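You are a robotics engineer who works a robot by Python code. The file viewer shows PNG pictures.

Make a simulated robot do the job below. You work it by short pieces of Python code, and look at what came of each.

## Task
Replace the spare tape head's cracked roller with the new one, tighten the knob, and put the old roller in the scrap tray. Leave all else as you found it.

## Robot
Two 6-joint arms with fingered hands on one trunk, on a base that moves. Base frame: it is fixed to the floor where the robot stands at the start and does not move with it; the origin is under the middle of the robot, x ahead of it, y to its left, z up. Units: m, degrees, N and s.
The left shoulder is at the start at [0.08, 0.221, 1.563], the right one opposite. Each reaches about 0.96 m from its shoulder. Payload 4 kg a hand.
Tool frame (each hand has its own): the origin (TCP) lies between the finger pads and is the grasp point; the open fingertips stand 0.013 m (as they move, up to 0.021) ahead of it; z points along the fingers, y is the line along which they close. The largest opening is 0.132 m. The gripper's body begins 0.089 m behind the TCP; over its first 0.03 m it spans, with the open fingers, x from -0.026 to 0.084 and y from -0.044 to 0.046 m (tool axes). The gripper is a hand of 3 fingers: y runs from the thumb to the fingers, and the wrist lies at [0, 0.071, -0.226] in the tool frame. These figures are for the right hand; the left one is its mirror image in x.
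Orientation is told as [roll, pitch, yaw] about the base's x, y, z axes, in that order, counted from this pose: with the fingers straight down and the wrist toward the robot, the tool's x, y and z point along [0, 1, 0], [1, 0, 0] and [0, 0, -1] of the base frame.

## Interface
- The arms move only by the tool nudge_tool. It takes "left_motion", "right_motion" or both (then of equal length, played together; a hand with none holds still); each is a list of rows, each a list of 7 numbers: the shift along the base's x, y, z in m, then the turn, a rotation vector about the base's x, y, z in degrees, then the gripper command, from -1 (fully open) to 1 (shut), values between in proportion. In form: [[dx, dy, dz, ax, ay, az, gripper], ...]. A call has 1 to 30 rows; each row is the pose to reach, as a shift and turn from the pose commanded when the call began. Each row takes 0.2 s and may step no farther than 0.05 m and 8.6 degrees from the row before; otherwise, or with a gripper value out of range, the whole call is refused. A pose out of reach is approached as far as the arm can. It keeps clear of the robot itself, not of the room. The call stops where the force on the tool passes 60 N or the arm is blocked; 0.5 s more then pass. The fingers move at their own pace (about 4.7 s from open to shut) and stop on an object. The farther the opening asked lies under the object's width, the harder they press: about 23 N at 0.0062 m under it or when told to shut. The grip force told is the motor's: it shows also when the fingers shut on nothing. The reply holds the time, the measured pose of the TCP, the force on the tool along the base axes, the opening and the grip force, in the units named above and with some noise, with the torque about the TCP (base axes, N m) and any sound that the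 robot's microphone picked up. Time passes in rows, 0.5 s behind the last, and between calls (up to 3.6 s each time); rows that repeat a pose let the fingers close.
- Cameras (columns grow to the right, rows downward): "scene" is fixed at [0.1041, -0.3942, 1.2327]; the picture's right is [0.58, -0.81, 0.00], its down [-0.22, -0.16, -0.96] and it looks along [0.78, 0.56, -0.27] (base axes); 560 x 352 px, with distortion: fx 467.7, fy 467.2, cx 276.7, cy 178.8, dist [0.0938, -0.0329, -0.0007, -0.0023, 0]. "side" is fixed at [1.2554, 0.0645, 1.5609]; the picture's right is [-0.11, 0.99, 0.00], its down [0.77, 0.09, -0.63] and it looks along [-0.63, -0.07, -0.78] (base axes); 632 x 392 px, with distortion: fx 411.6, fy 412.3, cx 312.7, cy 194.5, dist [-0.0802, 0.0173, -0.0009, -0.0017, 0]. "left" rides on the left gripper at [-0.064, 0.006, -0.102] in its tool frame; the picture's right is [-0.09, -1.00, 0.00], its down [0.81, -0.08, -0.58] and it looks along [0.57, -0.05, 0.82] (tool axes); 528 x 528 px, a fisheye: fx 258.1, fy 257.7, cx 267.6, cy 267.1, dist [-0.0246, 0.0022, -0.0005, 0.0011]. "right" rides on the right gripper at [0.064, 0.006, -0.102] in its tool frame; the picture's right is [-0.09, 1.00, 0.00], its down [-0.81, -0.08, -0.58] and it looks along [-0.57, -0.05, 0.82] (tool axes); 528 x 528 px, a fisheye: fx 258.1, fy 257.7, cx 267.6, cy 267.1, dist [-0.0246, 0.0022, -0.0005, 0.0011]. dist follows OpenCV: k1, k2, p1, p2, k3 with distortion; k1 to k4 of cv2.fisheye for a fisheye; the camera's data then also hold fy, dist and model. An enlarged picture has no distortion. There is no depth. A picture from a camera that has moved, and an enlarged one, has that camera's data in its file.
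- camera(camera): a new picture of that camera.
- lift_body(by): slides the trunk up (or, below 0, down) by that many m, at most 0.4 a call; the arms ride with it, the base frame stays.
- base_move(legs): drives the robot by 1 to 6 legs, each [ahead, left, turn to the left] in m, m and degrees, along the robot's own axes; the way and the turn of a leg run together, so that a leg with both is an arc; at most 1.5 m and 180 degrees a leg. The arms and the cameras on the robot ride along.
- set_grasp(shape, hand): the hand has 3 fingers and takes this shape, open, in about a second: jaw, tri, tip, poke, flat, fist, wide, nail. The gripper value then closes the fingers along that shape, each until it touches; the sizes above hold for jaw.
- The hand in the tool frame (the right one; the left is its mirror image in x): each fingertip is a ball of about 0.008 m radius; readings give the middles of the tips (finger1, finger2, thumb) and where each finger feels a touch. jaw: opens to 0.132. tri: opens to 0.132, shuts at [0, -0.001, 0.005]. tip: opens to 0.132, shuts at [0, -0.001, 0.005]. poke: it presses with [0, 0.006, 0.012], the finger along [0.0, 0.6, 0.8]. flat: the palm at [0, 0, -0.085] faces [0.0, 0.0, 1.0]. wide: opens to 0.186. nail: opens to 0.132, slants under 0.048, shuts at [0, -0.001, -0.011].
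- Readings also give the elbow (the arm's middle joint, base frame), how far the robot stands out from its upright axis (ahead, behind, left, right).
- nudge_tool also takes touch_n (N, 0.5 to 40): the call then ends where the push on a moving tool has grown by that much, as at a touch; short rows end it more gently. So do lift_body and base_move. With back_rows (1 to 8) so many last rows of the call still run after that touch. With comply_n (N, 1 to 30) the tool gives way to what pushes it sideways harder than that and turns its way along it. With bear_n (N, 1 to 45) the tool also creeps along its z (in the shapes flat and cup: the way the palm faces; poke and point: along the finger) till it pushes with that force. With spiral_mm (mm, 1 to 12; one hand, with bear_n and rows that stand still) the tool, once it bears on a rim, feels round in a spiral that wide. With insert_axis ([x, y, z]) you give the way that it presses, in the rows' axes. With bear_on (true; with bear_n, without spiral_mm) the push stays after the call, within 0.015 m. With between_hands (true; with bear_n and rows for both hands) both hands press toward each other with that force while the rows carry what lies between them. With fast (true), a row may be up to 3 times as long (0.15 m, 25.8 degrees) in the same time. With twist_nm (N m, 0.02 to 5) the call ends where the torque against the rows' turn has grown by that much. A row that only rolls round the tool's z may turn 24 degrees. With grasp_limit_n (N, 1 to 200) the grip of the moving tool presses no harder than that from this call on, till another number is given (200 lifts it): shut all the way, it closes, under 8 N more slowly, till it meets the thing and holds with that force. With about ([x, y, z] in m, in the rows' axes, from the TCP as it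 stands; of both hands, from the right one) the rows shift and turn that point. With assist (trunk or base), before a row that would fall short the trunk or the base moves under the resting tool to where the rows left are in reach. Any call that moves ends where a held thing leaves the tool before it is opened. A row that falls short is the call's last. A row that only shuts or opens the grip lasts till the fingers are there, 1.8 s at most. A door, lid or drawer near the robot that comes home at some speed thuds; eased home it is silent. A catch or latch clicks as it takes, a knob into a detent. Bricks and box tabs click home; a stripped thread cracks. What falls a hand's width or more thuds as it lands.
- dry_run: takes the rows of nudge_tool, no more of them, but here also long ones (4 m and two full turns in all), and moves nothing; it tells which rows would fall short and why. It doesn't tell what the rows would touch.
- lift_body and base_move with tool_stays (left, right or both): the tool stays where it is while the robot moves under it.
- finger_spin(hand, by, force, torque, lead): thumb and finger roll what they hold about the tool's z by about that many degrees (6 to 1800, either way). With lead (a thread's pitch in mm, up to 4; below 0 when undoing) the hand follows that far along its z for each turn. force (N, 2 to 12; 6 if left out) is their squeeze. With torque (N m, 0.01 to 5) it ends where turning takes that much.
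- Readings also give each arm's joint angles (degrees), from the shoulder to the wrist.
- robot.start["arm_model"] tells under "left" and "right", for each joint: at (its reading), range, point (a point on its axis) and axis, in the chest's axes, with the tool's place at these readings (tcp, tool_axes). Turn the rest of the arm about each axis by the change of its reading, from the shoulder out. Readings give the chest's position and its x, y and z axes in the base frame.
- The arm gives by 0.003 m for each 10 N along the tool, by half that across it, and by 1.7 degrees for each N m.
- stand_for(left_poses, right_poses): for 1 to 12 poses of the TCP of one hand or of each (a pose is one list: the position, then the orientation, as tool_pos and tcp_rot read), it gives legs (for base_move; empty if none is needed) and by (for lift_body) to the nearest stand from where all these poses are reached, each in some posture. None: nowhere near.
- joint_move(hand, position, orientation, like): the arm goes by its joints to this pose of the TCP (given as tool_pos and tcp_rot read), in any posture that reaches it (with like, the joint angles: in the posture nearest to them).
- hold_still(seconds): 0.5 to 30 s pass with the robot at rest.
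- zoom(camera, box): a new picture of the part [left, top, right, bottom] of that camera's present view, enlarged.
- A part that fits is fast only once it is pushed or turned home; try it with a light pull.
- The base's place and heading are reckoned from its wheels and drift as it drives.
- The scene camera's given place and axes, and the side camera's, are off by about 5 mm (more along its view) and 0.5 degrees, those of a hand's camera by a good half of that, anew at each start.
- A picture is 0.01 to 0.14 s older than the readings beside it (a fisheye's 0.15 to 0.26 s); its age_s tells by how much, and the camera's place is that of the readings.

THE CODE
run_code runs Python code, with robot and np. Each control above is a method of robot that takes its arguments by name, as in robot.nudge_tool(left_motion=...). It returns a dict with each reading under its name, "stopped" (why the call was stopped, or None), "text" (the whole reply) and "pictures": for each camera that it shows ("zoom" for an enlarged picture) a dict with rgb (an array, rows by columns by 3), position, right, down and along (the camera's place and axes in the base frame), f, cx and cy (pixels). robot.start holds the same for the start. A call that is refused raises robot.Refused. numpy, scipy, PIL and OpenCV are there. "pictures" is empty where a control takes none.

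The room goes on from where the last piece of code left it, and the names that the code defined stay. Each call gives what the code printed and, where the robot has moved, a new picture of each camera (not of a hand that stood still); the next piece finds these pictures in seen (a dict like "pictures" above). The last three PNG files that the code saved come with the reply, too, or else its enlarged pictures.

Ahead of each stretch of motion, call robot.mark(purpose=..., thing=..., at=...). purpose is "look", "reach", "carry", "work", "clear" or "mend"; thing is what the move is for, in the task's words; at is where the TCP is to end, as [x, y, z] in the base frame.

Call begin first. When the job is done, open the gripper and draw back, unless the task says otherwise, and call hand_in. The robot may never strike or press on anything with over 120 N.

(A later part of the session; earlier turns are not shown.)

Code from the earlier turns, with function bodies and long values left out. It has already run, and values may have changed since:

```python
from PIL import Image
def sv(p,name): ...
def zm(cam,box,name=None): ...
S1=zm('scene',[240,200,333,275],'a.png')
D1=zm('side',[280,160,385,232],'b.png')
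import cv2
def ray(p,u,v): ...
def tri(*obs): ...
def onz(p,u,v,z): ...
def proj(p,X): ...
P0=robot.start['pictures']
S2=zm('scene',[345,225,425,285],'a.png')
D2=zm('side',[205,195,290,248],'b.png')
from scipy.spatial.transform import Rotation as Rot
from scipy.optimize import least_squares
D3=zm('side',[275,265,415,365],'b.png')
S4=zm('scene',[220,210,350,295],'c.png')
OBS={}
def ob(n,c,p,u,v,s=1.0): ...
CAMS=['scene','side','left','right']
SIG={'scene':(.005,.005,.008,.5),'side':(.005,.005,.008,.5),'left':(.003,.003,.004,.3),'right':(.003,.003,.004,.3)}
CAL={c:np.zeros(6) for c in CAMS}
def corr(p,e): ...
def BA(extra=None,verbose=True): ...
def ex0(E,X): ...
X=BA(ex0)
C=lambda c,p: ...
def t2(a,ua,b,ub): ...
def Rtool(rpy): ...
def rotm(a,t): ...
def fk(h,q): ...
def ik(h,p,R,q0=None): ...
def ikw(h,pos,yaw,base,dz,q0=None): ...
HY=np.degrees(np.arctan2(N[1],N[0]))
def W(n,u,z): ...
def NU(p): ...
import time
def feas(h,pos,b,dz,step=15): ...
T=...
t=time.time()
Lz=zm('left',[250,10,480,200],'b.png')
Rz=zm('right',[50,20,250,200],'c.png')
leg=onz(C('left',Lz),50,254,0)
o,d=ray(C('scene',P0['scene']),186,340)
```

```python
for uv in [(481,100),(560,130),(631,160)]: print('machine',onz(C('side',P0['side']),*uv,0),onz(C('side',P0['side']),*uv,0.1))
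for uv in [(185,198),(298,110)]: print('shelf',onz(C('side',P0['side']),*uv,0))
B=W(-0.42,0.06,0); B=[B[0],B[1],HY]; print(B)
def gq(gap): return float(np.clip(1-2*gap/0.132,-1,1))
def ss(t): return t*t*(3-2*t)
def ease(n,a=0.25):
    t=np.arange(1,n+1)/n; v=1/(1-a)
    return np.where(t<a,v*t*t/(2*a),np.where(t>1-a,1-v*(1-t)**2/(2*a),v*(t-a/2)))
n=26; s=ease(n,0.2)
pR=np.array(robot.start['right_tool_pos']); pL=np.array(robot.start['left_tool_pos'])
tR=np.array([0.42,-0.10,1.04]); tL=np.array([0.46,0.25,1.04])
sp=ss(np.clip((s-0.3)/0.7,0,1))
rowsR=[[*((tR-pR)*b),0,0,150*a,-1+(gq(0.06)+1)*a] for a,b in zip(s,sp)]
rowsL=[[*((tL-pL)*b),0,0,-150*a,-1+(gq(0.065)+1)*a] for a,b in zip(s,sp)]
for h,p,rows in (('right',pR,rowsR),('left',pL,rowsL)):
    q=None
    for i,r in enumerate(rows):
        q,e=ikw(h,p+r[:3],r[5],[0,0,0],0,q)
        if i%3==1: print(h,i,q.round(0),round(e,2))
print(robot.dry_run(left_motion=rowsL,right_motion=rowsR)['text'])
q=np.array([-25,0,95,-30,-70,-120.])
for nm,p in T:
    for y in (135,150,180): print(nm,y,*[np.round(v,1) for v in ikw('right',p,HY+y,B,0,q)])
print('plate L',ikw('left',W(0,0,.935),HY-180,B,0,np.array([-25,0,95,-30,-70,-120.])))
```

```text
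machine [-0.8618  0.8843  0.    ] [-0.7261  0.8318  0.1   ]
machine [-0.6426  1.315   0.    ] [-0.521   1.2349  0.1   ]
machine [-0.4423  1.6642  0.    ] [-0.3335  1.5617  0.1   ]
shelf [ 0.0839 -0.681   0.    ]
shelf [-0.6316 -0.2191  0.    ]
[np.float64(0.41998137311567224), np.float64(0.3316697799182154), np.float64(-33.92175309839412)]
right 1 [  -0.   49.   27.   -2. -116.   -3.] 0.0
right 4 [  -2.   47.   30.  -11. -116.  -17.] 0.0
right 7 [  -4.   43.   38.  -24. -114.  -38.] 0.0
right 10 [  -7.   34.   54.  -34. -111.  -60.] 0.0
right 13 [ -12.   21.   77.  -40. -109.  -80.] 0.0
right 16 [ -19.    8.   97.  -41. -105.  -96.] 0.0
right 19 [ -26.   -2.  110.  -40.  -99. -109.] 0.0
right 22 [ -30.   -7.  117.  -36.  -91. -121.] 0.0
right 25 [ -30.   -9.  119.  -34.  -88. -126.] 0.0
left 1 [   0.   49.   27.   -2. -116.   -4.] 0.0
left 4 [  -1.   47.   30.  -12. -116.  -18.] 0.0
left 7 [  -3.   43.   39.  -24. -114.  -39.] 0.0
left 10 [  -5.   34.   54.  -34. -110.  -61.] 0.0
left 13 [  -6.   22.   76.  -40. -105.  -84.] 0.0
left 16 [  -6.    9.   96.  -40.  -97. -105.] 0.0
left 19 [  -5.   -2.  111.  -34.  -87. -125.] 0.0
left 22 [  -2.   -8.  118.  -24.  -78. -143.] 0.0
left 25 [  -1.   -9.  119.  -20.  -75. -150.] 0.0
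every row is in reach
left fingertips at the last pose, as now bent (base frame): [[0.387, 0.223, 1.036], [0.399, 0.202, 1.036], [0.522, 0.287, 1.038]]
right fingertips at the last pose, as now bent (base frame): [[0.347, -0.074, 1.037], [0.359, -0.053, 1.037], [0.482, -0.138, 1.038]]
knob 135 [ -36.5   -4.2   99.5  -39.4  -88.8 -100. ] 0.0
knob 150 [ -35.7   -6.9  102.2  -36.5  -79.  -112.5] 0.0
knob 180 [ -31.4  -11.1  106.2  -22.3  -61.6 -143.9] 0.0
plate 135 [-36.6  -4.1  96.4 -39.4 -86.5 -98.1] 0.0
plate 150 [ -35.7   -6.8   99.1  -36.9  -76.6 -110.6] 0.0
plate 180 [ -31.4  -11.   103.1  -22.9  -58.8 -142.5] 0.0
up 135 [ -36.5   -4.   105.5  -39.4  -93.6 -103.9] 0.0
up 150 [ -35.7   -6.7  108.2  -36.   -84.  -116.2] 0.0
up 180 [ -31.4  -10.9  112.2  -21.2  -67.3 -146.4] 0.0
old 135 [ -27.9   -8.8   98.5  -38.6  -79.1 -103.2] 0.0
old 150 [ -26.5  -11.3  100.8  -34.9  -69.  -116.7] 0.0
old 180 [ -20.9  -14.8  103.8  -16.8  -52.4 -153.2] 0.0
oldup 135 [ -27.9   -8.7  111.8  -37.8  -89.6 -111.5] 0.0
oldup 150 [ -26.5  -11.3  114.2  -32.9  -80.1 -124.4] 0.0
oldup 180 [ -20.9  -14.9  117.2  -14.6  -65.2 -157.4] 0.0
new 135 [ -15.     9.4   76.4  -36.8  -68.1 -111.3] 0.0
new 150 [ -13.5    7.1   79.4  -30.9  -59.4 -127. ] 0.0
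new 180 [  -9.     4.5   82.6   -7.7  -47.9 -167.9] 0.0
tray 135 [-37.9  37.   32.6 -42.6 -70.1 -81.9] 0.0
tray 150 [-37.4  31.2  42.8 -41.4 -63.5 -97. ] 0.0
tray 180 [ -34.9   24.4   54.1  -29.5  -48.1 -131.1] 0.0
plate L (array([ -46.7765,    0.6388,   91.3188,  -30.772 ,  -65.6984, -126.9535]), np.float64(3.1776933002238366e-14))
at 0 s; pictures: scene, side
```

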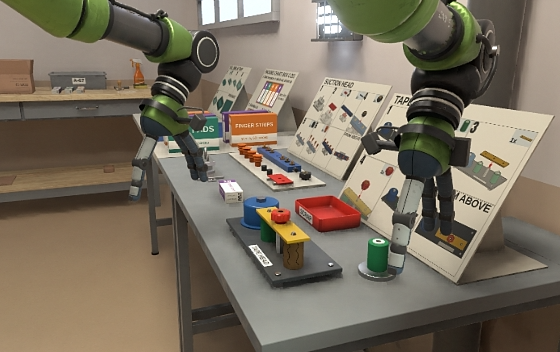

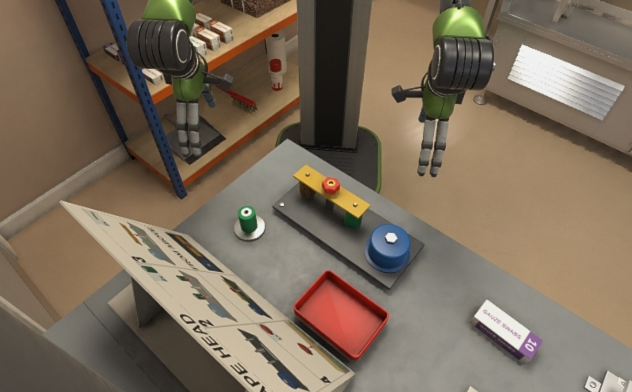

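```python
def show(r,hs=('right',),tips=False):
    print('stopped:',r['stopped'],'t',r['time_s'])
    for h in hs:
        print(h,'pos',np.array(r[h+'_tool_pos']),'rot',r[h+'_tcp_rot'],'F',r[h+'_force'],'T',r[h+'_torque'],'gap',r[h+'_finger_gap'],'grip',r[h+'_grip_force'])
        if tips: print('  tips',r[h+'_fingertips'],'q',r[h+'_joint angles'])
robot.mark(purpose='reach',thing='knob',at=[float(v) for v in W(0,-0.04,1.04)])
r=robot.set_grasp(shape='tip',hand='right'); show(r,tips=True)
r=robot.nudge_tool(left_motion=rowsL,right_motion=rowsR); show(r,('left','right'),True)
PA=r['pictures']
if not r['stopped']:
    th=np.radians(HY); c=np.array(B[:2])-np.array(r['robot x, y, heading'][:2])
    v=rotm(np.array([0,0,1.]),-th/2)[:2,:2]@c*(th/2)/np.sin(th/2)
    r=robot.base_move(legs=[[float(v[0]),float(v[1]),float(HY)]]); print(r['text'])
```

```text
stopped: None t 0.9
right pos [ 0.6433 -0.2229  0.9981] rot [0.0, 0.2, 0.0] F [-0.2, -0.3, 0.0] T [0.04, 0.01, 0.02] gap 0.1317 grip 0.0
  tips [[0.0121, 0.0742, 0.0049], [-0.0118, 0.0743, 0.0052], [-0.0007, -0.0751, 0.0038]] q [0.2, 48.8, 0.0, 27.4, -0.2, -116.2, -0.3]
stopped: None t 7.3
left pos [0.4564 0.2499 1.0401] rot [-0.3, 0.1, -150.0] F [-0.4, -0.2, -0.1] T [0.0, 0.03, 0.04] gap 0.0657 grip 0.1
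  tips [[-0.0118, 0.0414, 0.0055], [0.012, 0.0408, 0.005], [0.0003, -0.0419, 0.0037]] q [-1.2, -8.9, 0.0, 118.7, -20.3, -75.0, -149.9]
right pos [ 0.4181 -0.1006  1.0421] rot [0.2, 0.2, 150.0] F [-0.1, 0.0, -0.1] T [-0.01, 0.0, 0.0] gap 0.0608 grip 0.0
  tips [[0.0122, 0.0388, 0.0048], [-0.0114, 0.039, 0.0057], [0.0001, -0.0385, 0.0039]] q [-29.7, -8.6, 0.0, 118.7, -33.9, -87.6, -125.9]
time_s: 10.6
left_tool_pos: [0.9396, 0.2719, 1.0422]
left_tcp_rot: [-0.3, 0.2, 175.8]
left_force: [-1.4, 0.5, -0.7]
left_torque: [0.04, 0.02, 0.01]
left_finger_gap: 0.0657
left_grip_force: 0.1
left_shape: jaw
left_fingertips: [[-0.0118, 0.0414, 0.0055], [0.012, 0.0408, 0.005], [0.0003, -0.0419, 0.0037]]
left_joint angles: [-1.2, -8.9, 0.0, 118.8, -20.3, -75.1, -149.9]
left_elbow: [0.5941, 0.4708, 1.1887]
right_tool_pos: [0.7081, 0.0053, 1.0427]
right_tcp_rot: [0.0, 0.2, 115.9]
right_force: [0.5, 0.3, 0.3]
right_torque: [0.01, 0.0, 0.01]
right_finger_gap: 0.0608
right_grip_force: 0.0
right_shape: tip
right_fingertips: [[0.0122, 0.0388, 0.0048], [-0.0114, 0.039, 0.0057], [0.0001, -0.0385, 0.0039]]
right_joint angles: [-29.7, -8.6, 0.0, 118.7, -33.9, -87.6, -125.9]
right_elbow: [0.3463, 0.0956, 1.1866]
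trunk travel left (down, up): [-0.816, 0.024]
robot x, y, heading: [0.4194, 0.3242, -34.3]
stands out: [0.525, 0.29, 0.327, 0.321]
chest position: [0.4222, 0.3212, 1.5633]
chest axes: [[0.827, -0.5623, -0.0002], [0.5623, 0.827, 0.0013], [-0.0005, -0.0012, 1.0]]
at 11 s; pictures: scene, right, left, side
```

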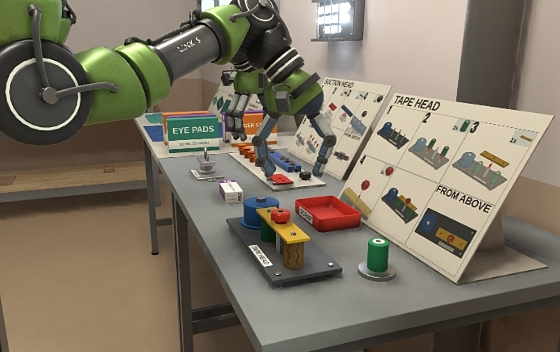

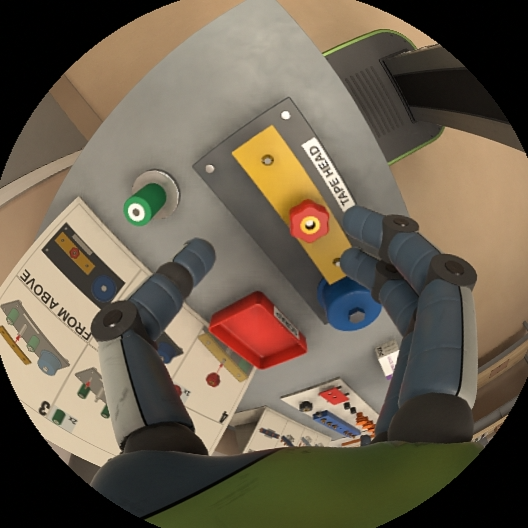

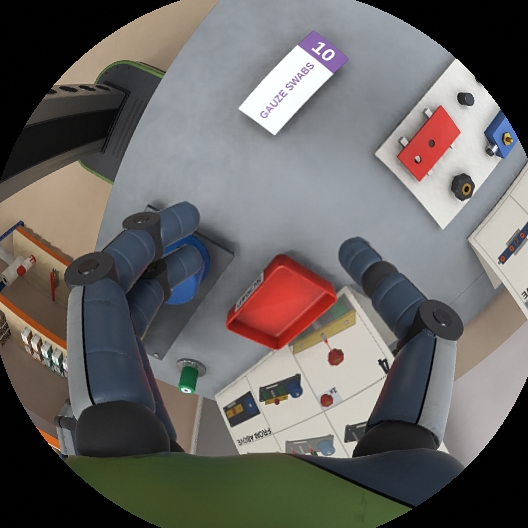

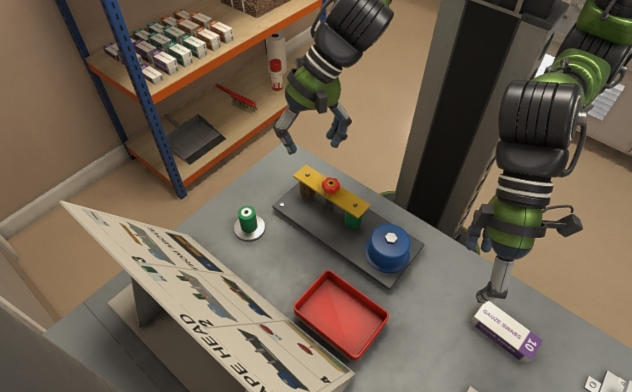

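```python
rA=r; PB=dict(seen)
zm('scene',[345,85,560,280],'a.png')
R2=zm('right',[225,110,385,290],'b.png')
R3=zm('right',[110,140,230,240],'c.png')
for p in (R2,R3): print({k:v for k,v in p.items() if k!='rgb'})
```

```text
{'position': array([ 0.6488, -0.0183,  1.1438]), 'right': array([-0.352 ,  0.9361, -0.0005]), 'down': array([0.7662, 0.2883, 0.5742]), 'along': array([ 0.5376,  0.2017, -0.8187]), 'f': 602.8, 'cx': 147.0, 'cy': 469.7, 'age_s': 0.229}
{'position': array([ 0.6488, -0.0183,  1.1438]), 'right': array([-0.352 ,  0.9361, -0.0005]), 'down': array([0.7662, 0.2883, 0.5742]), 'along': array([ 0.5376,  0.2017, -0.8187]), 'f': 814.8, 'cx': 647.9, 'cy': 569.0, 'age_s': 0.229}
at 11 s; pictures: a.png, b.png, c.png
```

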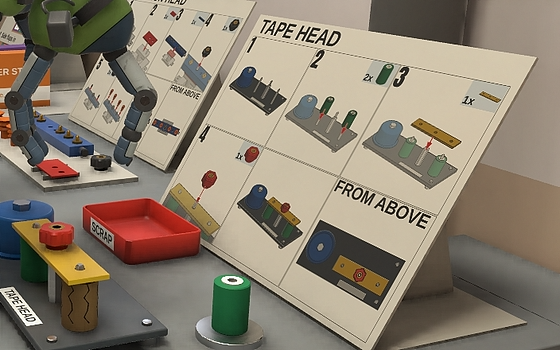

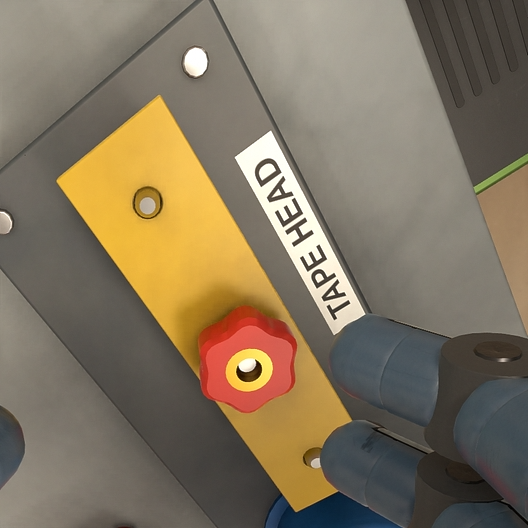

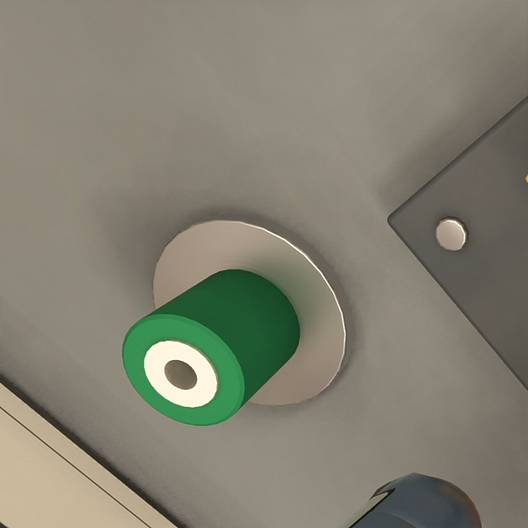

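```python
L2=zm('left',[225,20,360,150],'a.png')
L3=zm('left',[135,230,345,410],'b.png')
D4=zm('side',[455,290,560,365],'c.png')
```

```text
at 11 s; pictures: a.png, b.png, c.png
```

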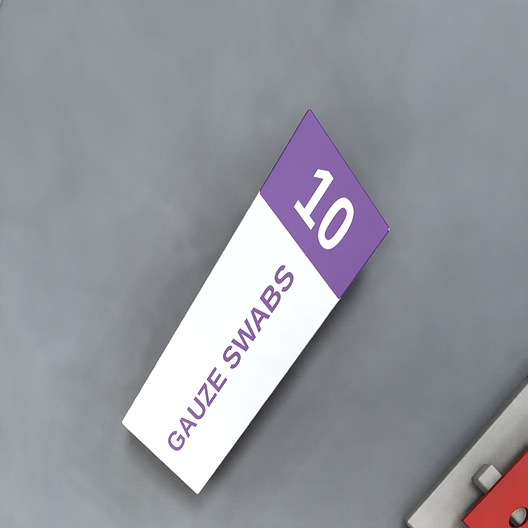

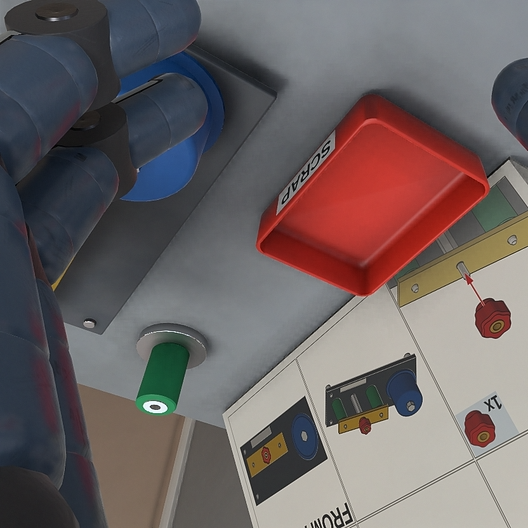

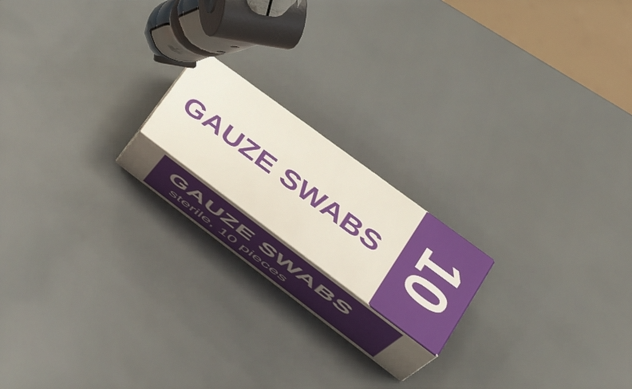

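```python
for n,uv in {'knob':(249,369.5),'pinOld':(147.5,205),'c1':(161,95),'c2':(57,180),'c4':(296,511),'pinG':(316,462),'screw2':(196,61.5)}.items(): ob(n,'right',R2,*uv,1.0)
ob('screw2','scene',S4,250,261,1.5)
ob('new','right',R3,180.5,374.5,1); ob('screw','right',R3,451,235,1); ob('b_near_r','right',R3,389,219,2)
ob('new','left',L3,155.5,406.5,1); ob('screw','left',L3,89,323,1.5)
ob('b_far_r','left',L3,275,95,1.5); ob('b_far_r','side',D3,484,88,2)
for n,a,b in [('g1',(310,109),(494,260)),('g2',(389,231),(437,353)),('g3',(199,493),(140,131)),('g4',(123,424),(211,55)),('g5',(260,191),(428,211)),('g6',(339,298),(369,303))]:
    ob(n,'left',L2,*a,1.5); ob(n,'side',D4,*b,1.5)
OLD={tuple(np.round(P0[c]['position'],4)) for c in CAMS}
def key(p): return tuple(np.round(p['position'],4))
def drift(p,d):
    R=rotm(np.array([0,0,1.]),np.radians(d[2])); c=np.array([.42,.32,0]); q=dict(p)
    q['position']=R@(p['position']-c)+c+[d[0],d[1],0]
    for k in('right','down','along'): q[k]=R@p[k]
    return q
DR=np.zeros(3); SH={}
def C(c,p):
    q=corr(p,CAL[c]+SH.get((c,key(p)),0))
    return drift(q,DR) if key(p) in OLD else q
def BA(extra=None,verbose=True,only=None):
    global DR
    names=[n for n in OBS if len(OBS[n])>1]
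    shots={}
    for n in names:
        for c,p,u,v,s in OBS[n]: shots[(c,key(p))]=p
    hs=[k for k in shots if k[0] in('left','right')]
    X0=[tri(*[(C(c,p),u,v) for c,p,u,v,s in OBS[n]])[0] for n in names]
    o1=27; o2=27+6*len(hs)
    x0=np.concatenate([np.concatenate([CAL[c] for c in CAMS]),DR,np.zeros(6*len(hs)),np.ravel(X0)])
    def un(x): return {c:x[6*i:6*i+6] for i,c in enumerate(CAMS)},x[24:27],{k:x[o1+6*i:o1+6*i+6] for i,k in enumerate(hs)},{n:x[o2+3*i:o2+3+3*i] for i,n in enumerate(names)}
    def res(x):
        E,d,S,X=un(x); r=list(d/np.array([.008,.008,.7])); G={}
        for c in CAMS: r+=list(E[c][:3]/np.array(SIG[c][:3]))+list(E[c][3:]/SIG[c][3])
        for k in hs: r+=list(S[k][:3]/.0005)+list(S[k][3:]/.1)
        for k,p in shots.items():
            q=corr(p,E[k[0]]+S.get(k,0)); G[k]=drift(q,d) if k[1] in OLD else q
        for n in names:
            for c,p,u,v,s in OBS[n]:
                g=G[(c,key(p))]; q=dict(p); q.update({k:g[k] for k in('position','right','down','along')})
                r+=list((proj(q,X[n])-[u,v])/s)
        if extra: r+=list(extra(E,X))
        return np.array(r)
    sc=np.concatenate([np.tile([.003]*3+[.3]*3,4),[.003,.003,.3],np.tile([.001]*3+[.1]*3,len(hs)),np.full(3*len(names),.003)])
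    o=least_squares(res,x0,x_scale=sc,loss='soft_l1',f_scale=2,max_nfev=30)
    E,d,S,X=un(o.x); sd=np.sqrt(np.diag(np.linalg.inv(o.jac.T@o.jac))); SE,Sd,_,SX=un(sd)
    CAL.update(E); DR=d; SH.update(S)
    if verbose:
        print('drift',d,Sd)
        for c in CAMS: print(c,E[c],SE[c])
        for n in (only or names): print(n,X[n],(SX[n]*1000).round(1),[ (c[:2],float(np.linalg.norm(proj(C(c,p),X[n])-[u,v]).round(1))) for c,p,u,v,s in OBS[n]])
    return X
X=BA(ex0)
F1=zm('scene',[245,135,345,195],'a.png'); F2=zm('side',[265,105,365,165],'b.png'); F3=zm('right',[160,170,400,310],'c.png')
def pose(r,h): return np.array(r[h+'_tool_pos']),Rtool(r[h+'_tcp_rot'])
def tipsW(r,h):
    p,R=pose(r,h); return [p+R@np.array(t) for t in r[h+'_fingertips']]
for t in tipsW(rA,'right'): print(t,proj(C('scene',F1),t),proj(C('side',F2),t),proj(C('right',F3),t))
```

```text
drift [-0.0101 -0.0026 -0.0617] [0.0036 0.0033 0.2811]
scene [ 0.0021 -0.0002 -0.0038 -0.0784 -0.0738 -0.124 ] [0.0034 0.003  0.004  0.1694 0.2031 0.2043]
side [ 0.0019 -0.0009 -0.0001 -0.0514  0.2262 -0.0047] [0.0037 0.0036 0.0025 0.2465 0.2555 0.2071]
left [-0.0018  0.0003  0.0018 -0.0432 -0.2682  0.1523] [0.0021 0.0021 0.0022 0.1807 0.2153 0.2342]
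right [-0.0016  0.0024  0.0023 -0.0644 -0.0983 -0.3543] [0.0021 0.002  0.0023 0.209  0.2105 0.2279]
knob [0.7245 0.0446 0.9564] [2.  1.9 2.6] [('sc', 1.3), ('si', 0.5), ('ri', 0.3)]
pinOld [ 0.6912 -0.005   0.94  ] [1.9 2.  2.6] [('sc', 0.2), ('si', 0.7), ('ri', 0.2)]
pinG [0.7581 0.0945 0.94  ] [2.  1.9 2.6] [('sc', 0.4), ('si', 0.5), ('le', 0.6), ('ri', 0.8)]
c1 [ 0.6625 -0.0117  0.9353] [1.9 1.9 2.6] [('sc', 0.9), ('si', 0.9), ('ri', 0.0)]
c2 [ 0.6955 -0.0339  0.9353] [2.  2.  2.6] [('sc', 0.6), ('si', 0.8), ('ri', 0.3)]
c3 [0.7538 0.1238 0.9354] [2.  1.9 2.6] [('sc', 0.9), ('si', 0.7), ('le', 1.1)]
c4 [0.7867 0.1016 0.9354] [2.  1.9 2.6] [('sc', 0.5), ('si', 0.6), ('le', 1.0), ('ri', 0.4)]
screw [ 0.7301 -0.0549  0.8819] [2.1 2.1 2.7] [('sc', 0.5), ('si', 0.6), ('ri', 0.3), ('ri', 0.2), ('le', 0.6)]
new [ 0.7847 -0.1141  0.9193] [2.3 2.3 2.6] [('sc', 0.5), ('si', 0.4), ('ri', 0.6), ('ri', 0.4), ('le', 0.4)]
hex [0.8228 0.163  0.9329] [2.1 2.  2.7] [('sc', 0.9), ('si', 0.5), ('le', 0.4)]
b_far_l [0.7945 0.2369 0.8777] [2.2 1.9 2.8] [('sc', 0.9), ('si', 1.1), ('le', 1.1)]
b_near_r [ 0.7337 -0.0745  0.8777] [2.2 2.2 2.7] [('sc', 1.4), ('si', 0.3), ('ri', 4.5), ('ri', 0.7)]
lab1 [0.7109 0.1085 0.8794] [2.1 1.8 2.7] [('sc', 0.9), ('le', 0.8)]
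lab2 [0.7225 0.1    0.8799] [2.1 1.9 2.7] [('sc', 1.4), ('le', 1.1)]
s1 [0.9335 0.1396 0.8886] [3.3 2.5 3.1] [('sc', 0.0), ('le', 0.0)]
s2 [0.9339 0.1396 0.8688] [3.3 2.5 3.1] [('sc', 0.4), ('le', 0.4)]
screw2 [ 0.6511 -0.0019  0.8814] [1.9 1.9 2.7] [('ri', 0.1), ('sc', 0.3)]
b_far_r [0.8975 0.1687 0.8794] [2.4 2.1 3.4] [('le', 1.6), ('si', 2.2)]
g1 [0.9773 0.4226 0.896 ] [2.4 2.3 4.5] [('le', 0.3), ('si', 0.4)]
g2 [1.0105 0.3958 0.8963] [2.5 2.2 4.1] [('le', 0.7), ('si', 0.8)]
g3 [0.9439 0.3117 0.8941] [2.3 1.9 3.8] [('le', 1.7), ('si', 1.1)]
g4 [0.9129 0.3389 0.8974] [2.5 1.9 4.2] [('le', 5.1), ('si', 3.2)]
g5 [0.9627 0.4046 0.8961] [2.3 2.2 4.5] [('le', 0.7), ('si', 0.9)]
g6 [0.9961 0.3782 0.8952] [2.4 2.1 4.1] [('le', 0.4), ('si', 0.4)]
[0.6802 0.0349 1.0378] [127.0238 225.71  ] [405.143 199.677] [409.9377 222.1683]
[0.7013 0.0453 1.0369] [141.527  207.9268] [435.2461 254.7255] [398.6316 306.7027]
[ 0.7248 -0.0294  1.0389] [401.5408 223.3616] [167.4607 286.7816] [ 90.0003 294.496 ]
at 11 s; pictures: a.png, b.png, c.png
```

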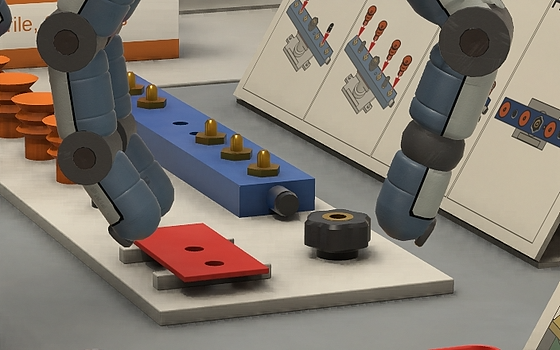

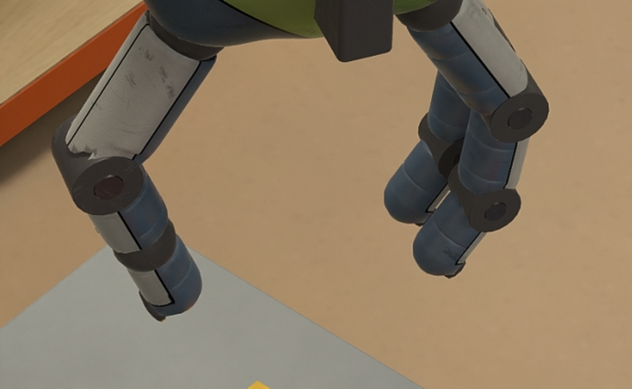

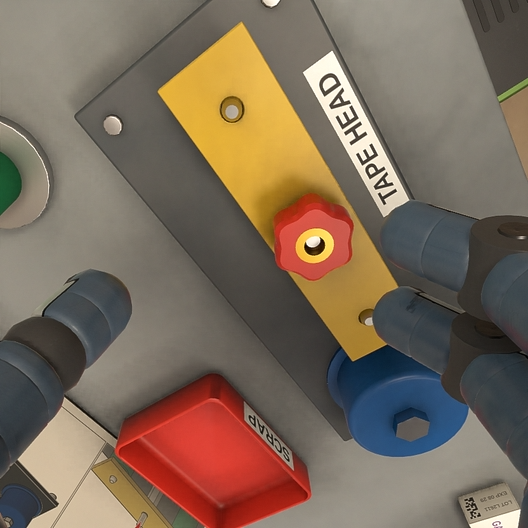

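```python
def sph(p,c,rad,n=40):
    d=np.array(c)-p['position']; D=np.linalg.norm(d); d/=D
    a=np.cross(d,[0.3,0.2,1]); a/=np.linalg.norm(a); b=np.cross(d,a); rr=rad/np.sqrt(1-(rad/D)**2)
    return [proj(p,c+rr*(a*np.cos(t)+b*np.sin(t))) for t in np.linspace(0,2*np.pi,n,endpoint=False)]
def circ(p,c,rad,n=40):
    return [proj(p,np.array(c)+rad*np.array([np.cos(t),np.sin(t),0])) for t in np.linspace(0,2*np.pi,n,endpoint=False)]
def crop(p,cu,cv_,hw,sc,pts=(),grid=10,gam=1.0,hh=None):
    hh=hh or hw
    u0=int(round(cu))-hw; v0=int(round(cv_))-hh
    M=np.array([[sc,0,-u0*sc],[0,sc,-v0*sc]],float)
    src=(255*(np.asarray(p['rgb'])/255.)**gam).astype(np.uint8)
    im=cv2.warpAffine(src,M,(int(2*hw*sc),int(2*hh*sc)),flags=cv2.INTER_CUBIC)
    for u,v in pts: cv2.circle(im,(int(round((u-u0)*sc)),int(round((v-v0)*sc))),1,(0,255,255),-1)
    if grid:
        for u in range(-(-u0//grid)*grid,u0+2*hw,grid):
            x=int((u-u0)*sc); cv2.line(im,(x,0),(x,6),(255,255,255),1)
            if (u//grid)%2==0: cv2.putText(im,str(u),(x-10,17),0,0.35,(255,255,255),1)
        for v in range(-(-v0//grid)*grid,v0+2*hh,grid):
            y=int((v-v0)*sc); cv2.line(im,(0,y),(6,y),(255,255,255),1)
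            if (v//grid)%2==0: cv2.putText(im,str(v),(8,y+4),0,0.35,(255,255,255),1)
    return im
def mont(ims,name,cols=3):
    h=max(i.shape[0] for i in ims); w=max(i.shape[1] for i in ims); rows=-(-len(ims)//cols)
    o=np.zeros((rows*h,min(cols,len(ims))*w,3),np.uint8)
    for k,i in enumerate(ims): o[k//cols*h:k//cols*h+i.shape[0],k%cols*w:k%cols*w+i.shape[1]]=i
    Image.fromarray(o).save(name)
ims=[]
for c,p in (('scene',F1),('side',F2),('right',F3)):
    q=C(c,p)
    for t in tipsW(rA,'right'):
        uv=proj(q,t); ims.append(crop(p,*uv,50,4,sph(q,t,.008)+[uv],gam=0.7))
mont(ims,'a.png')
```

```text
at 11 s; pictures: a.png
```

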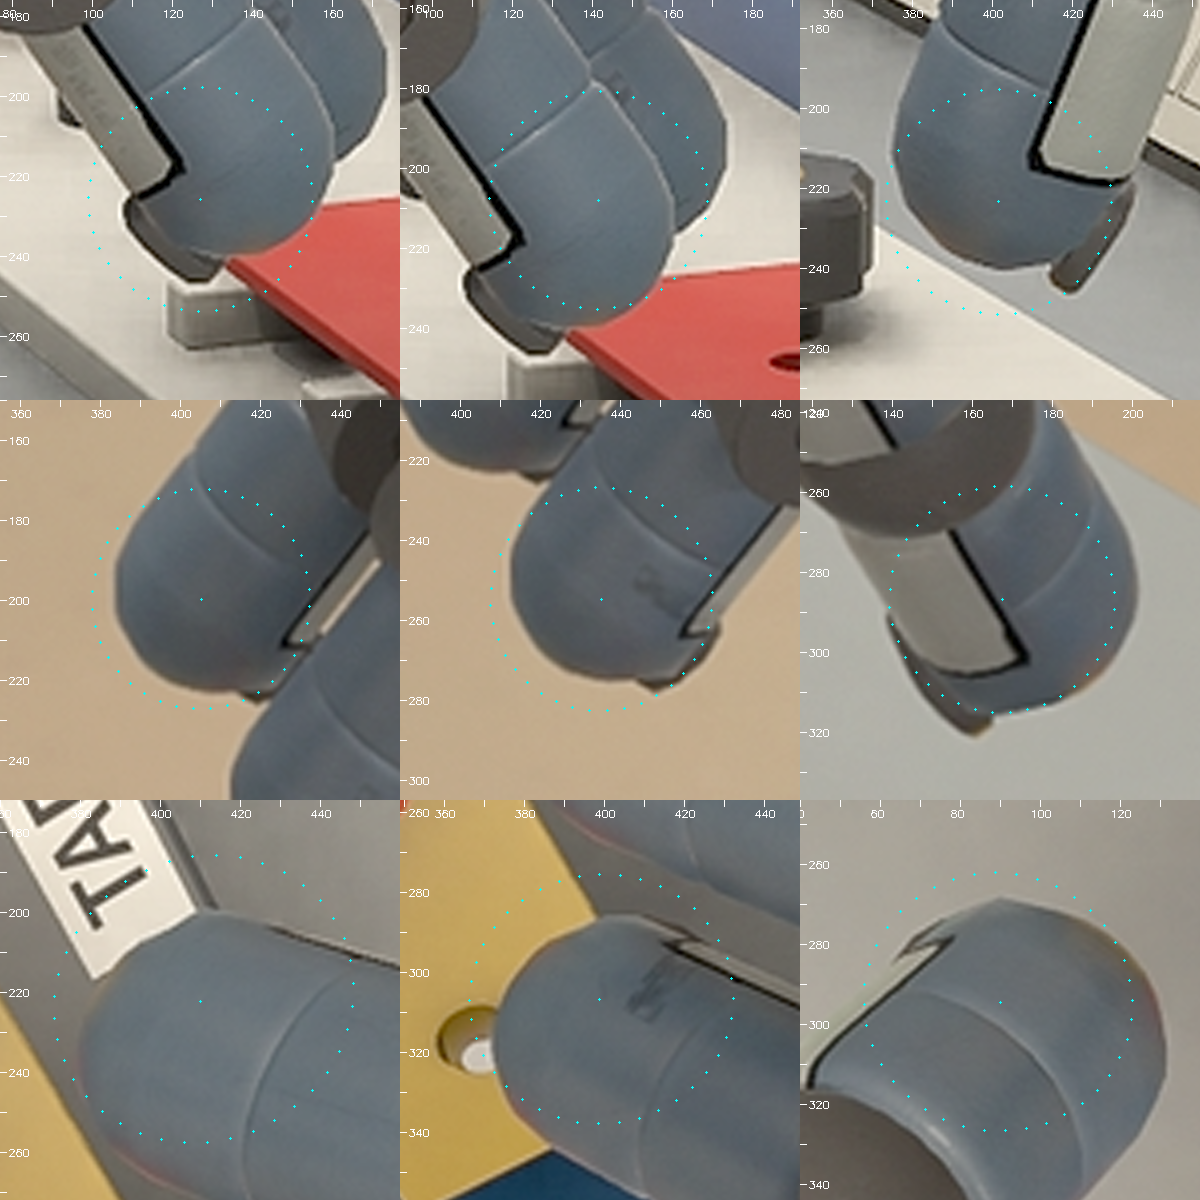

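```python
KNOWN={}
for i,(a,b,c_) in enumerate([((131.5,211),(412.5,193.5),(417,236)),((145,193),(441.5,246),(405.5,318)),((404.5,210.5),(170.5,284),(96,303))]):
    n='tipA%d'%i; ob(n,'scene',F1,*a,1.5); ob(n,'side',F2,*b,1.5); ob(n,'right',F3,*c_,2); KNOWN[n]=tipsW(rA,'right')[i]
OBS.pop('g4')
def ex1(E,X):
    r=ex0(E,X)
    for n,p in KNOWN.items():
        if n in X: r+=list((X[n]-p)/.0006)
    return r
X=BA(ex1,only=['knob','pinOld','pinG','c1','c2','c3','c4','new','b_near_r','tipA0','tipA1','tipA2']); print(KNOWN)
K=X['knob'].copy(); U=X['pinG']-X['pinOld']; print(np.linalg.norm(U)); U[2]=0; U/=np.linalg.norm(U); N=np.array([U[1],-U[0],0]); HY=np.degrees(np.arctan2(N[1],N[0])); print(HY)
def zat(c,P,hw,name=None):
    p=robot.camera(camera=c)['pictures'][c]; u,v=proj(C(c,p),P); H,Wd=p['rgb'].shape[:2]; hh=hw*H/Wd
    return zm(c,[int(max(0,u-hw)),int(max(0,v-hh)),int(min(Wd,u+hw)),int(min(H,v+hh))],name)
ims=[]
for c,hw in (('scene',45),('side',50),('right',44)):
    p=zat(c,K,hw); q=C(c,p); uv=proj(q,K-[0,0,.008]); sc=3 if c!='right' else 1.5
    ims.append(crop(p,*uv,int(240/sc),sc,circ(q,K-[0,0,.002],.018)+circ(q,K-[0,0,.012],.018)+circ(q,K,.004,16),grid=20))
mont(ims,'a.png')
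print(tri((C('scene',S2),236,256),(C('side',D2),331,234)))
```

```text
drift [-0.0089 -0.0039 -0.3109] [0.002  0.0018 0.2626]
scene [ 0.0008  0.0047 -0.0031  0.0108 -0.0483 -0.1846] [0.0026 0.0021 0.0028 0.1538 0.1946 0.1736]
side [ 0.0021 -0.001   0.0007 -0.2136  0.2704  0.1765] [0.0031 0.0032 0.0017 0.2266 0.2159 0.1887]
left [-0.002  -0.0007  0.0052 -0.0665 -0.2915  0.1504] [0.0013 0.0015 0.001  0.1748 0.1971 0.225 ]
right [-0.0026 -0.0002  0.004  -0.0822 -0.2752 -0.1577] [0.0008 0.0008 0.0008 0.2031 0.1999 0.1731]
knob [0.7243 0.043  0.9525] [0.6 0.5 0.7] [('sc', 1.7), ('si', 0.6), ('ri', 0.5)]
pinOld [ 0.6905 -0.0066  0.9362] [0.6 0.5 0.7] [('sc', 0.2), ('si', 0.7), ('ri', 0.2)]
pinG [0.7583 0.0929 0.9361] [0.7 0.5 0.6] [('sc', 0.1), ('si', 0.3), ('le', 0.4), ('ri', 0.4)]
c1 [ 0.6617 -0.0132  0.9314] [0.6 0.5 0.7] [('sc', 0.7), ('si', 0.8), ('ri', 0.0)]
c2 [ 0.6947 -0.0357  0.9315] [0.6 0.5 0.7] [('sc', 0.4), ('si', 0.8), ('ri', 0.3)]
c3 [0.7542 0.1221 0.9315] [0.9 0.6 0.7] [('sc', 0.7), ('si', 0.8), ('le', 1.2)]
c4 [0.787  0.0998 0.9316] [0.8 0.6 0.7] [('sc', 0.6), ('si', 0.1), ('le', 0.9), ('ri', 0.7)]
new [ 0.7837 -0.1166  0.9158] [0.8 0.7 0.8] [('sc', 1.4), ('si', 0.2), ('ri', 0.4), ('ri', 0.2), ('le', 0.4)]
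b_near_r [ 0.7328 -0.0766  0.8738] [0.9 0.7 0.9] [('sc', 1.4), ('si', 0.3), ('ri', 3.8), ('ri', 0.4)]
tipA0 [0.6808 0.0352 1.0379] [0.4 0.4 0.4] [('sc', 0.7), ('si', 1.9), ('ri', 1.3)]
tipA1 [0.7014 0.0454 1.0373] [0.4 0.4 0.5] [('sc', 0.6), ('si', 1.0), ('ri', 1.3)]
tipA2 [ 0.7248 -0.0294  1.0385] [0.5 0.4 0.5] [('sc', 1.5), ('si', 2.7), ('ri', 2.7)]
{'tipA0': array([0.6802, 0.0349, 1.0378]), 'tipA1': array([0.7013, 0.0453, 1.0369]), 'tipA2': array([ 0.7248, -0.0294,  1.0389])}
0.12036772732704952
-34.26128447778549
(array([ 0.784 , -0.1169,  0.8645]), [0.08, 0.08])
at 11 s; pictures: a.png
```

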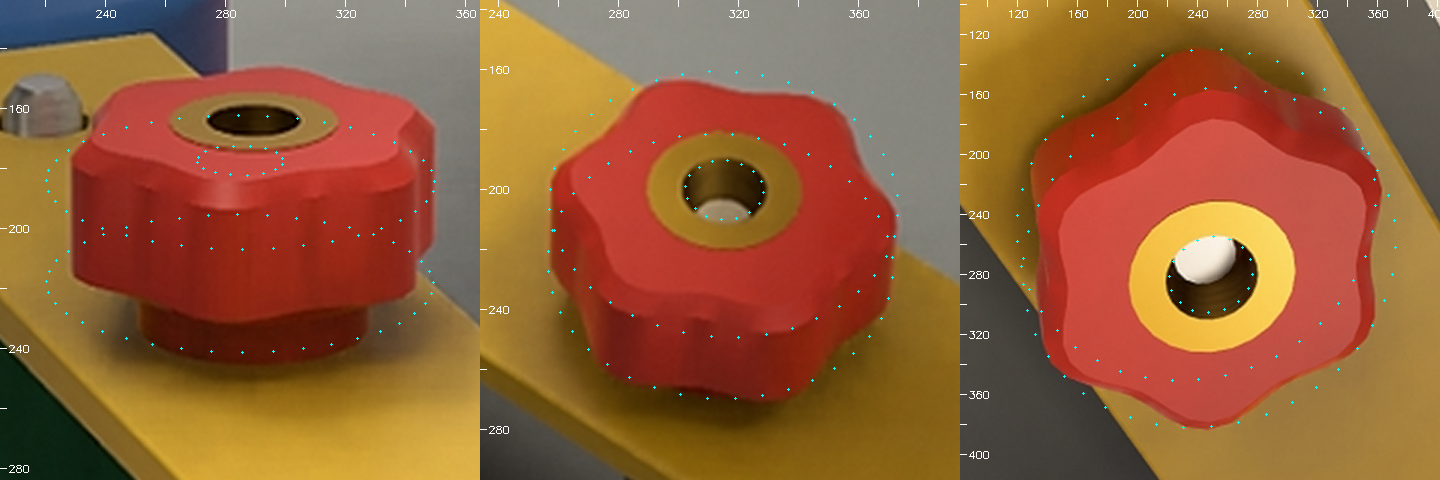

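```python
for p in (S1,F1,PB['scene'],D1,F2,D4,PB['side']): print(p['position'],p['right'],p['along'],key(p) in OLD)
```

```text
[ 0.1041 -0.3942  1.2327] [ 0.5823 -0.813   0.    ] [ 0.7826  0.5606 -0.2705] True
[ 0.104  -0.3942  1.2327] [ 0.5823 -0.813   0.    ] [ 0.7826  0.5606 -0.2705] False
[ 0.104  -0.3942  1.2327] [ 0.5823 -0.813   0.    ] [ 0.7826  0.5606 -0.2705] False
[1.2554 0.0645 1.5609] [-0.1101  0.9939  0.    ] [-0.6258 -0.0693 -0.7769] True
[1.2554 0.0645 1.5609] [-0.1101  0.9939  0.    ] [-0.6258 -0.0693 -0.7769] True
[1.2554 0.0645 1.5609] [-0.1101  0.9939  0.    ] [-0.6258 -0.0693 -0.7769] True
[1.2554 0.0645 1.5609] [-0.1101  0.9939  0.    ] [-0.6258 -0.0693 -0.7769] True
at 11 s; pictures: none, as the robot has not moved
```

```python
for c in('scene','side'):
    for d in np.ndindex(5,5,5): OLD.add(tuple(np.round(P0[c]['position']+(np.array(d)-2)*1e-4,4)))
X=BA(ex1,only=['knob','pinOld','pinG','c1','c2','c3','c4','new','b_near_r','tipA0','tipA1','tipA2']); print(KNOWN)
K=X['knob'].copy(); U=X['pinG']-X['pinOld']; print(np.linalg.norm(U)); U[2]=0; U/=np.linalg.norm(U); N=np.array([U[1],-U[0],0]); HY=np.degrees(np.arctan2(N[1],N[0])); print(HY)
ims=[];KZ={}
for c,hw in (('scene',45),('side',50),('right',44)):
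    p=zat(c,K,hw); KZ[c]=p; q=C(c,p); uv=proj(q,K-[0,0,.008]); sc=3 if c!='right' else 1.5
    ims.append(crop(p,*uv,int(240/sc),sc,circ(q,K-[0,0,.0025],.018)+circ(q,K-[0,0,.014],.018)+circ(q,K,.004,16)+circ(q,K-[0,0,.021],.011),grid=20))
mont(ims,'a.png')
print(tri((C('scene',S2),236,256),(C('side',D2),331,234)))
```

```text
drift [-0.0081 -0.0045 -0.3044] [0.0021 0.0021 0.264 ]
scene [ 0.0013 -0.0008 -0.0062 -0.2269 -0.0801  0.1129] [0.003  0.0023 0.0027 0.1567 0.1966 0.1754]
side [ 0.0042  0.0014 -0.0008  0.0246  0.1494  0.14  ] [0.0034 0.0033 0.0017 0.2289 0.2205 0.1861]
left [-0.002   0.0004  0.0041 -0.0778 -0.1909  0.1589] [0.0014 0.0016 0.001  0.1749 0.1923 0.225 ]
right [-0.0025 -0.0006  0.0024 -0.4086 -0.3801 -0.148 ] [0.0008 0.0008 0.0008 0.2034 0.2014 0.1862]
knob [0.7247 0.0427 0.9541] [0.6 0.5 0.7] [('sc', 2.1), ('si', 0.5), ('ri', 0.6)]
pinOld [ 0.6909 -0.007   0.9378] [0.6 0.5 0.6] [('sc', 1.2), ('si', 0.1), ('ri', 0.3)]
pinG [0.759  0.0927 0.9378] [0.7 0.5 0.6] [('sc', 0.6), ('si', 0.4), ('le', 0.5), ('ri', 0.7)]
c1 [ 0.6621 -0.0135  0.9331] [0.6 0.6 0.6] [('sc', 0.5), ('si', 1.4), ('ri', 0.3)]
c2 [ 0.6951 -0.036   0.9332] [0.6 0.6 0.6] [('sc', 1.2), ('si', 1.4), ('ri', 0.6)]
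c3 [0.7551 0.1221 0.9332] [0.8 0.6 0.6] [('sc', 1.0), ('si', 0.7), ('le', 1.1)]
c4 [0.7878 0.0997 0.9332] [0.8 0.6 0.6] [('sc', 0.8), ('si', 0.4), ('le', 0.9), ('ri', 0.6)]
new [ 0.7844 -0.1171  0.917 ] [0.7 0.8 0.8] [('sc', 1.3), ('si', 0.7), ('ri', 0.7), ('ri', 0.5), ('le', 0.5)]
b_near_r [ 0.7335 -0.077   0.8752] [0.8 0.8 0.9] [('sc', 1.0), ('si', 0.4), ('ri', 4.6), ('ri', 0.8)]
tipA0 [0.6804 0.0354 1.0379] [0.4 0.4 0.4] [('sc', 1.3), ('si', 1.2), ('ri', 2.9)]
tipA1 [0.7012 0.0455 1.0373] [0.4 0.4 0.5] [('sc', 1.4), ('si', 1.4), ('ri', 2.5)]
tipA2 [ 0.7249 -0.0299  1.0384] [0.5 0.5 0.5] [('sc', 0.8), ('si', 1.6), ('ri', 1.0)]
{'tipA0': array([0.6802, 0.0349, 1.0378]), 'tipA1': array([0.7013, 0.0453, 1.0369]), 'tipA2': array([ 0.7248, -0.0294,  1.0389])}
0.12068612027266654
-34.33789806151857
(array([ 0.7845, -0.1174,  0.8654]), [0.26, 0.26])
at 11 s; pictures: a.png
```

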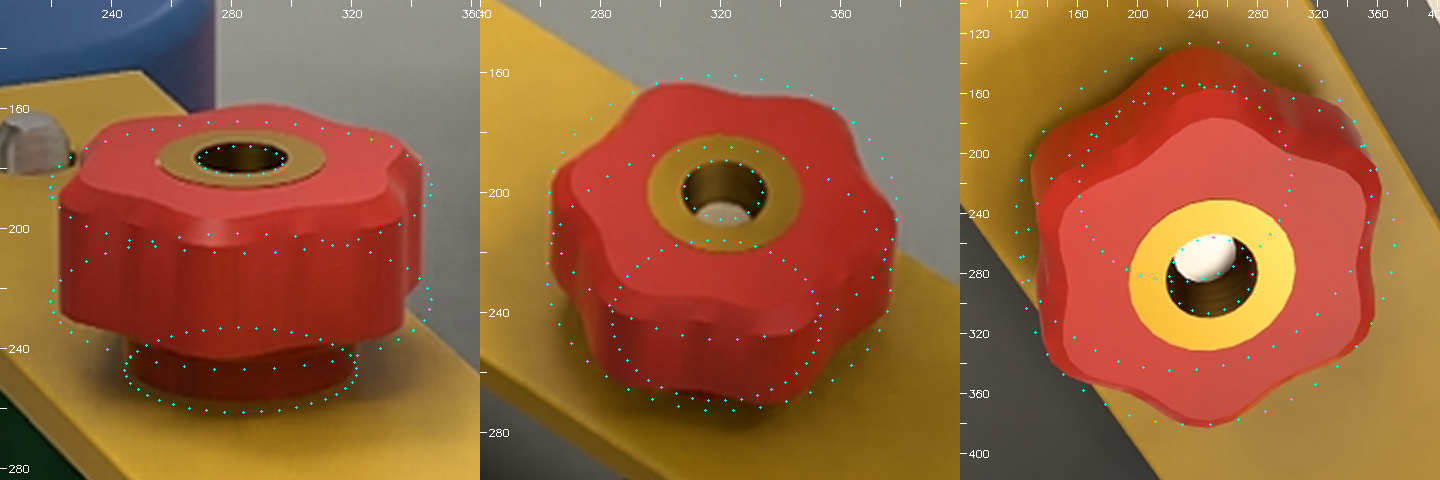

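```python
q=C('right',KZ['right'])
for uv in [(253,176),(350,222),(349,326),(245,379),(150,331),(149,228)]:
    d=onz(q,*uv,K[2]-.0005)-K; print(round(np.degrees(np.arctan2(d[1],d[0]))%60,1),round(np.hypot(*d[:2]),4))
LAST=rA; GRIP={'right':gq(0.06),'left':gq(0.065)}
def bez(P,t):
    P=[np.array(p,float) for p in P]
    while len(P)>1: P=[a*(1-t)+b*t for a,b in zip(P[:-1],P[1:])]
    return P[0]
def rows_to(h,ctrl,yaw=None,g=None,n=8,rpy=None,gwin=(0,1),rwin=(0,1),s=None):
    p,R=pose(LAST,h)
    rv=np.zeros(3)
    if yaw is not None: rpy=[0,0,yaw]
    if rpy is not None: rv=np.degrees(Rot.from_matrix(Rtool(rpy)@R.T).as_rotvec())
    g0=GRIP[h]; g=g0 if g is None else g; out=[]
    for t in (ease(n,0.3) if s is None else s):
        w=lambda win: float(np.clip((t-win[0])/(win[1]-win[0]),0,1))
        out.append([*(bez([p]+list(ctrl),t)-p),*(rv*w(rwin)),g0+(g-g0)*w(gwin)])
    return out
def go(left=None,right=None,quiet=False,**kw):
    global LAST
    a={}
    for h,m in(('left',left),('right',right)):
        if m is not None: a[h+'_motion']=[[float(v) for v in r] for r in m]
    r=robot.nudge_tool(**a,**kw); LAST=r
    for h,m in(('left',left),('right',right)):
        if m is not None: GRIP[h]=float(m[-1][6])
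    if not quiet: show(r,[k[:-7] for k in a],True); extra(r)
    return r
BASEK=set(robot.start.keys())
def extra(r):
    for l in r['text'].split('\n'):
        if l.split(':')[0] not in BASEK: print('  >>',l)
YK=116.0
ty=Rtool([0,0,YK])[:,1]
tK=np.array([K[0],K[1],0.952])-0.001*ty
robot.mark(purpose='reach',thing='knob',at=[float(v) for v in tK])
r=go(right=rows_to('right',[tK+[0,0,.07],tK+[0,0,.035],tK],YK,gq(0.05),n=8))
def look(P,name='a.png',ov=lambda q:[],cams=(('scene',45,2.5),('side',50,2.5),('right',75,1)),gam=0.85):
    ims=[];Z={}
    for c,hw,sc in cams:
        p=zat(c,P,hw); Z[c]=p; q=C(c,p); uv=proj(q,P)
        ims.append(crop(p,*uv,int(250/sc),sc,ov(q),grid=20,gam=gam))
    mont(ims,name,cols=len(ims) if len(ims)<4 else 2); return Z
ZK=look(K,ov=lambda q:circ(q,K,.004,16)+sum([sph(q,t,.008,20) for t in tipsW(LAST,'right')],[]))
```

```text
23.8 0.0158
24.4 0.0162
25.1 0.0173
24.3 0.0165
21.8 0.0161
22.1 0.0169
stopped: None t 12.6
right pos [0.7269 0.0407 0.951 ] rot [0.3, 0.1, 115.9] F [1.0, -0.5, 0.4] T [-0.02, 0.01, 0.04] gap 0.0507 grip 0.1
  tips [[0.0126, 0.0331, 0.0048], [-0.0125, 0.0335, 0.0054], [0.0006, -0.0346, 0.0045]] q [-36.1, -7.7, 0.0, 102.6, -37.0, -78.9, -112.0]
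  >> right joints allow a turn about the tool's z of: [60.0, -50.0]
at 13 s; pictures: scene, right, side, a.png
```

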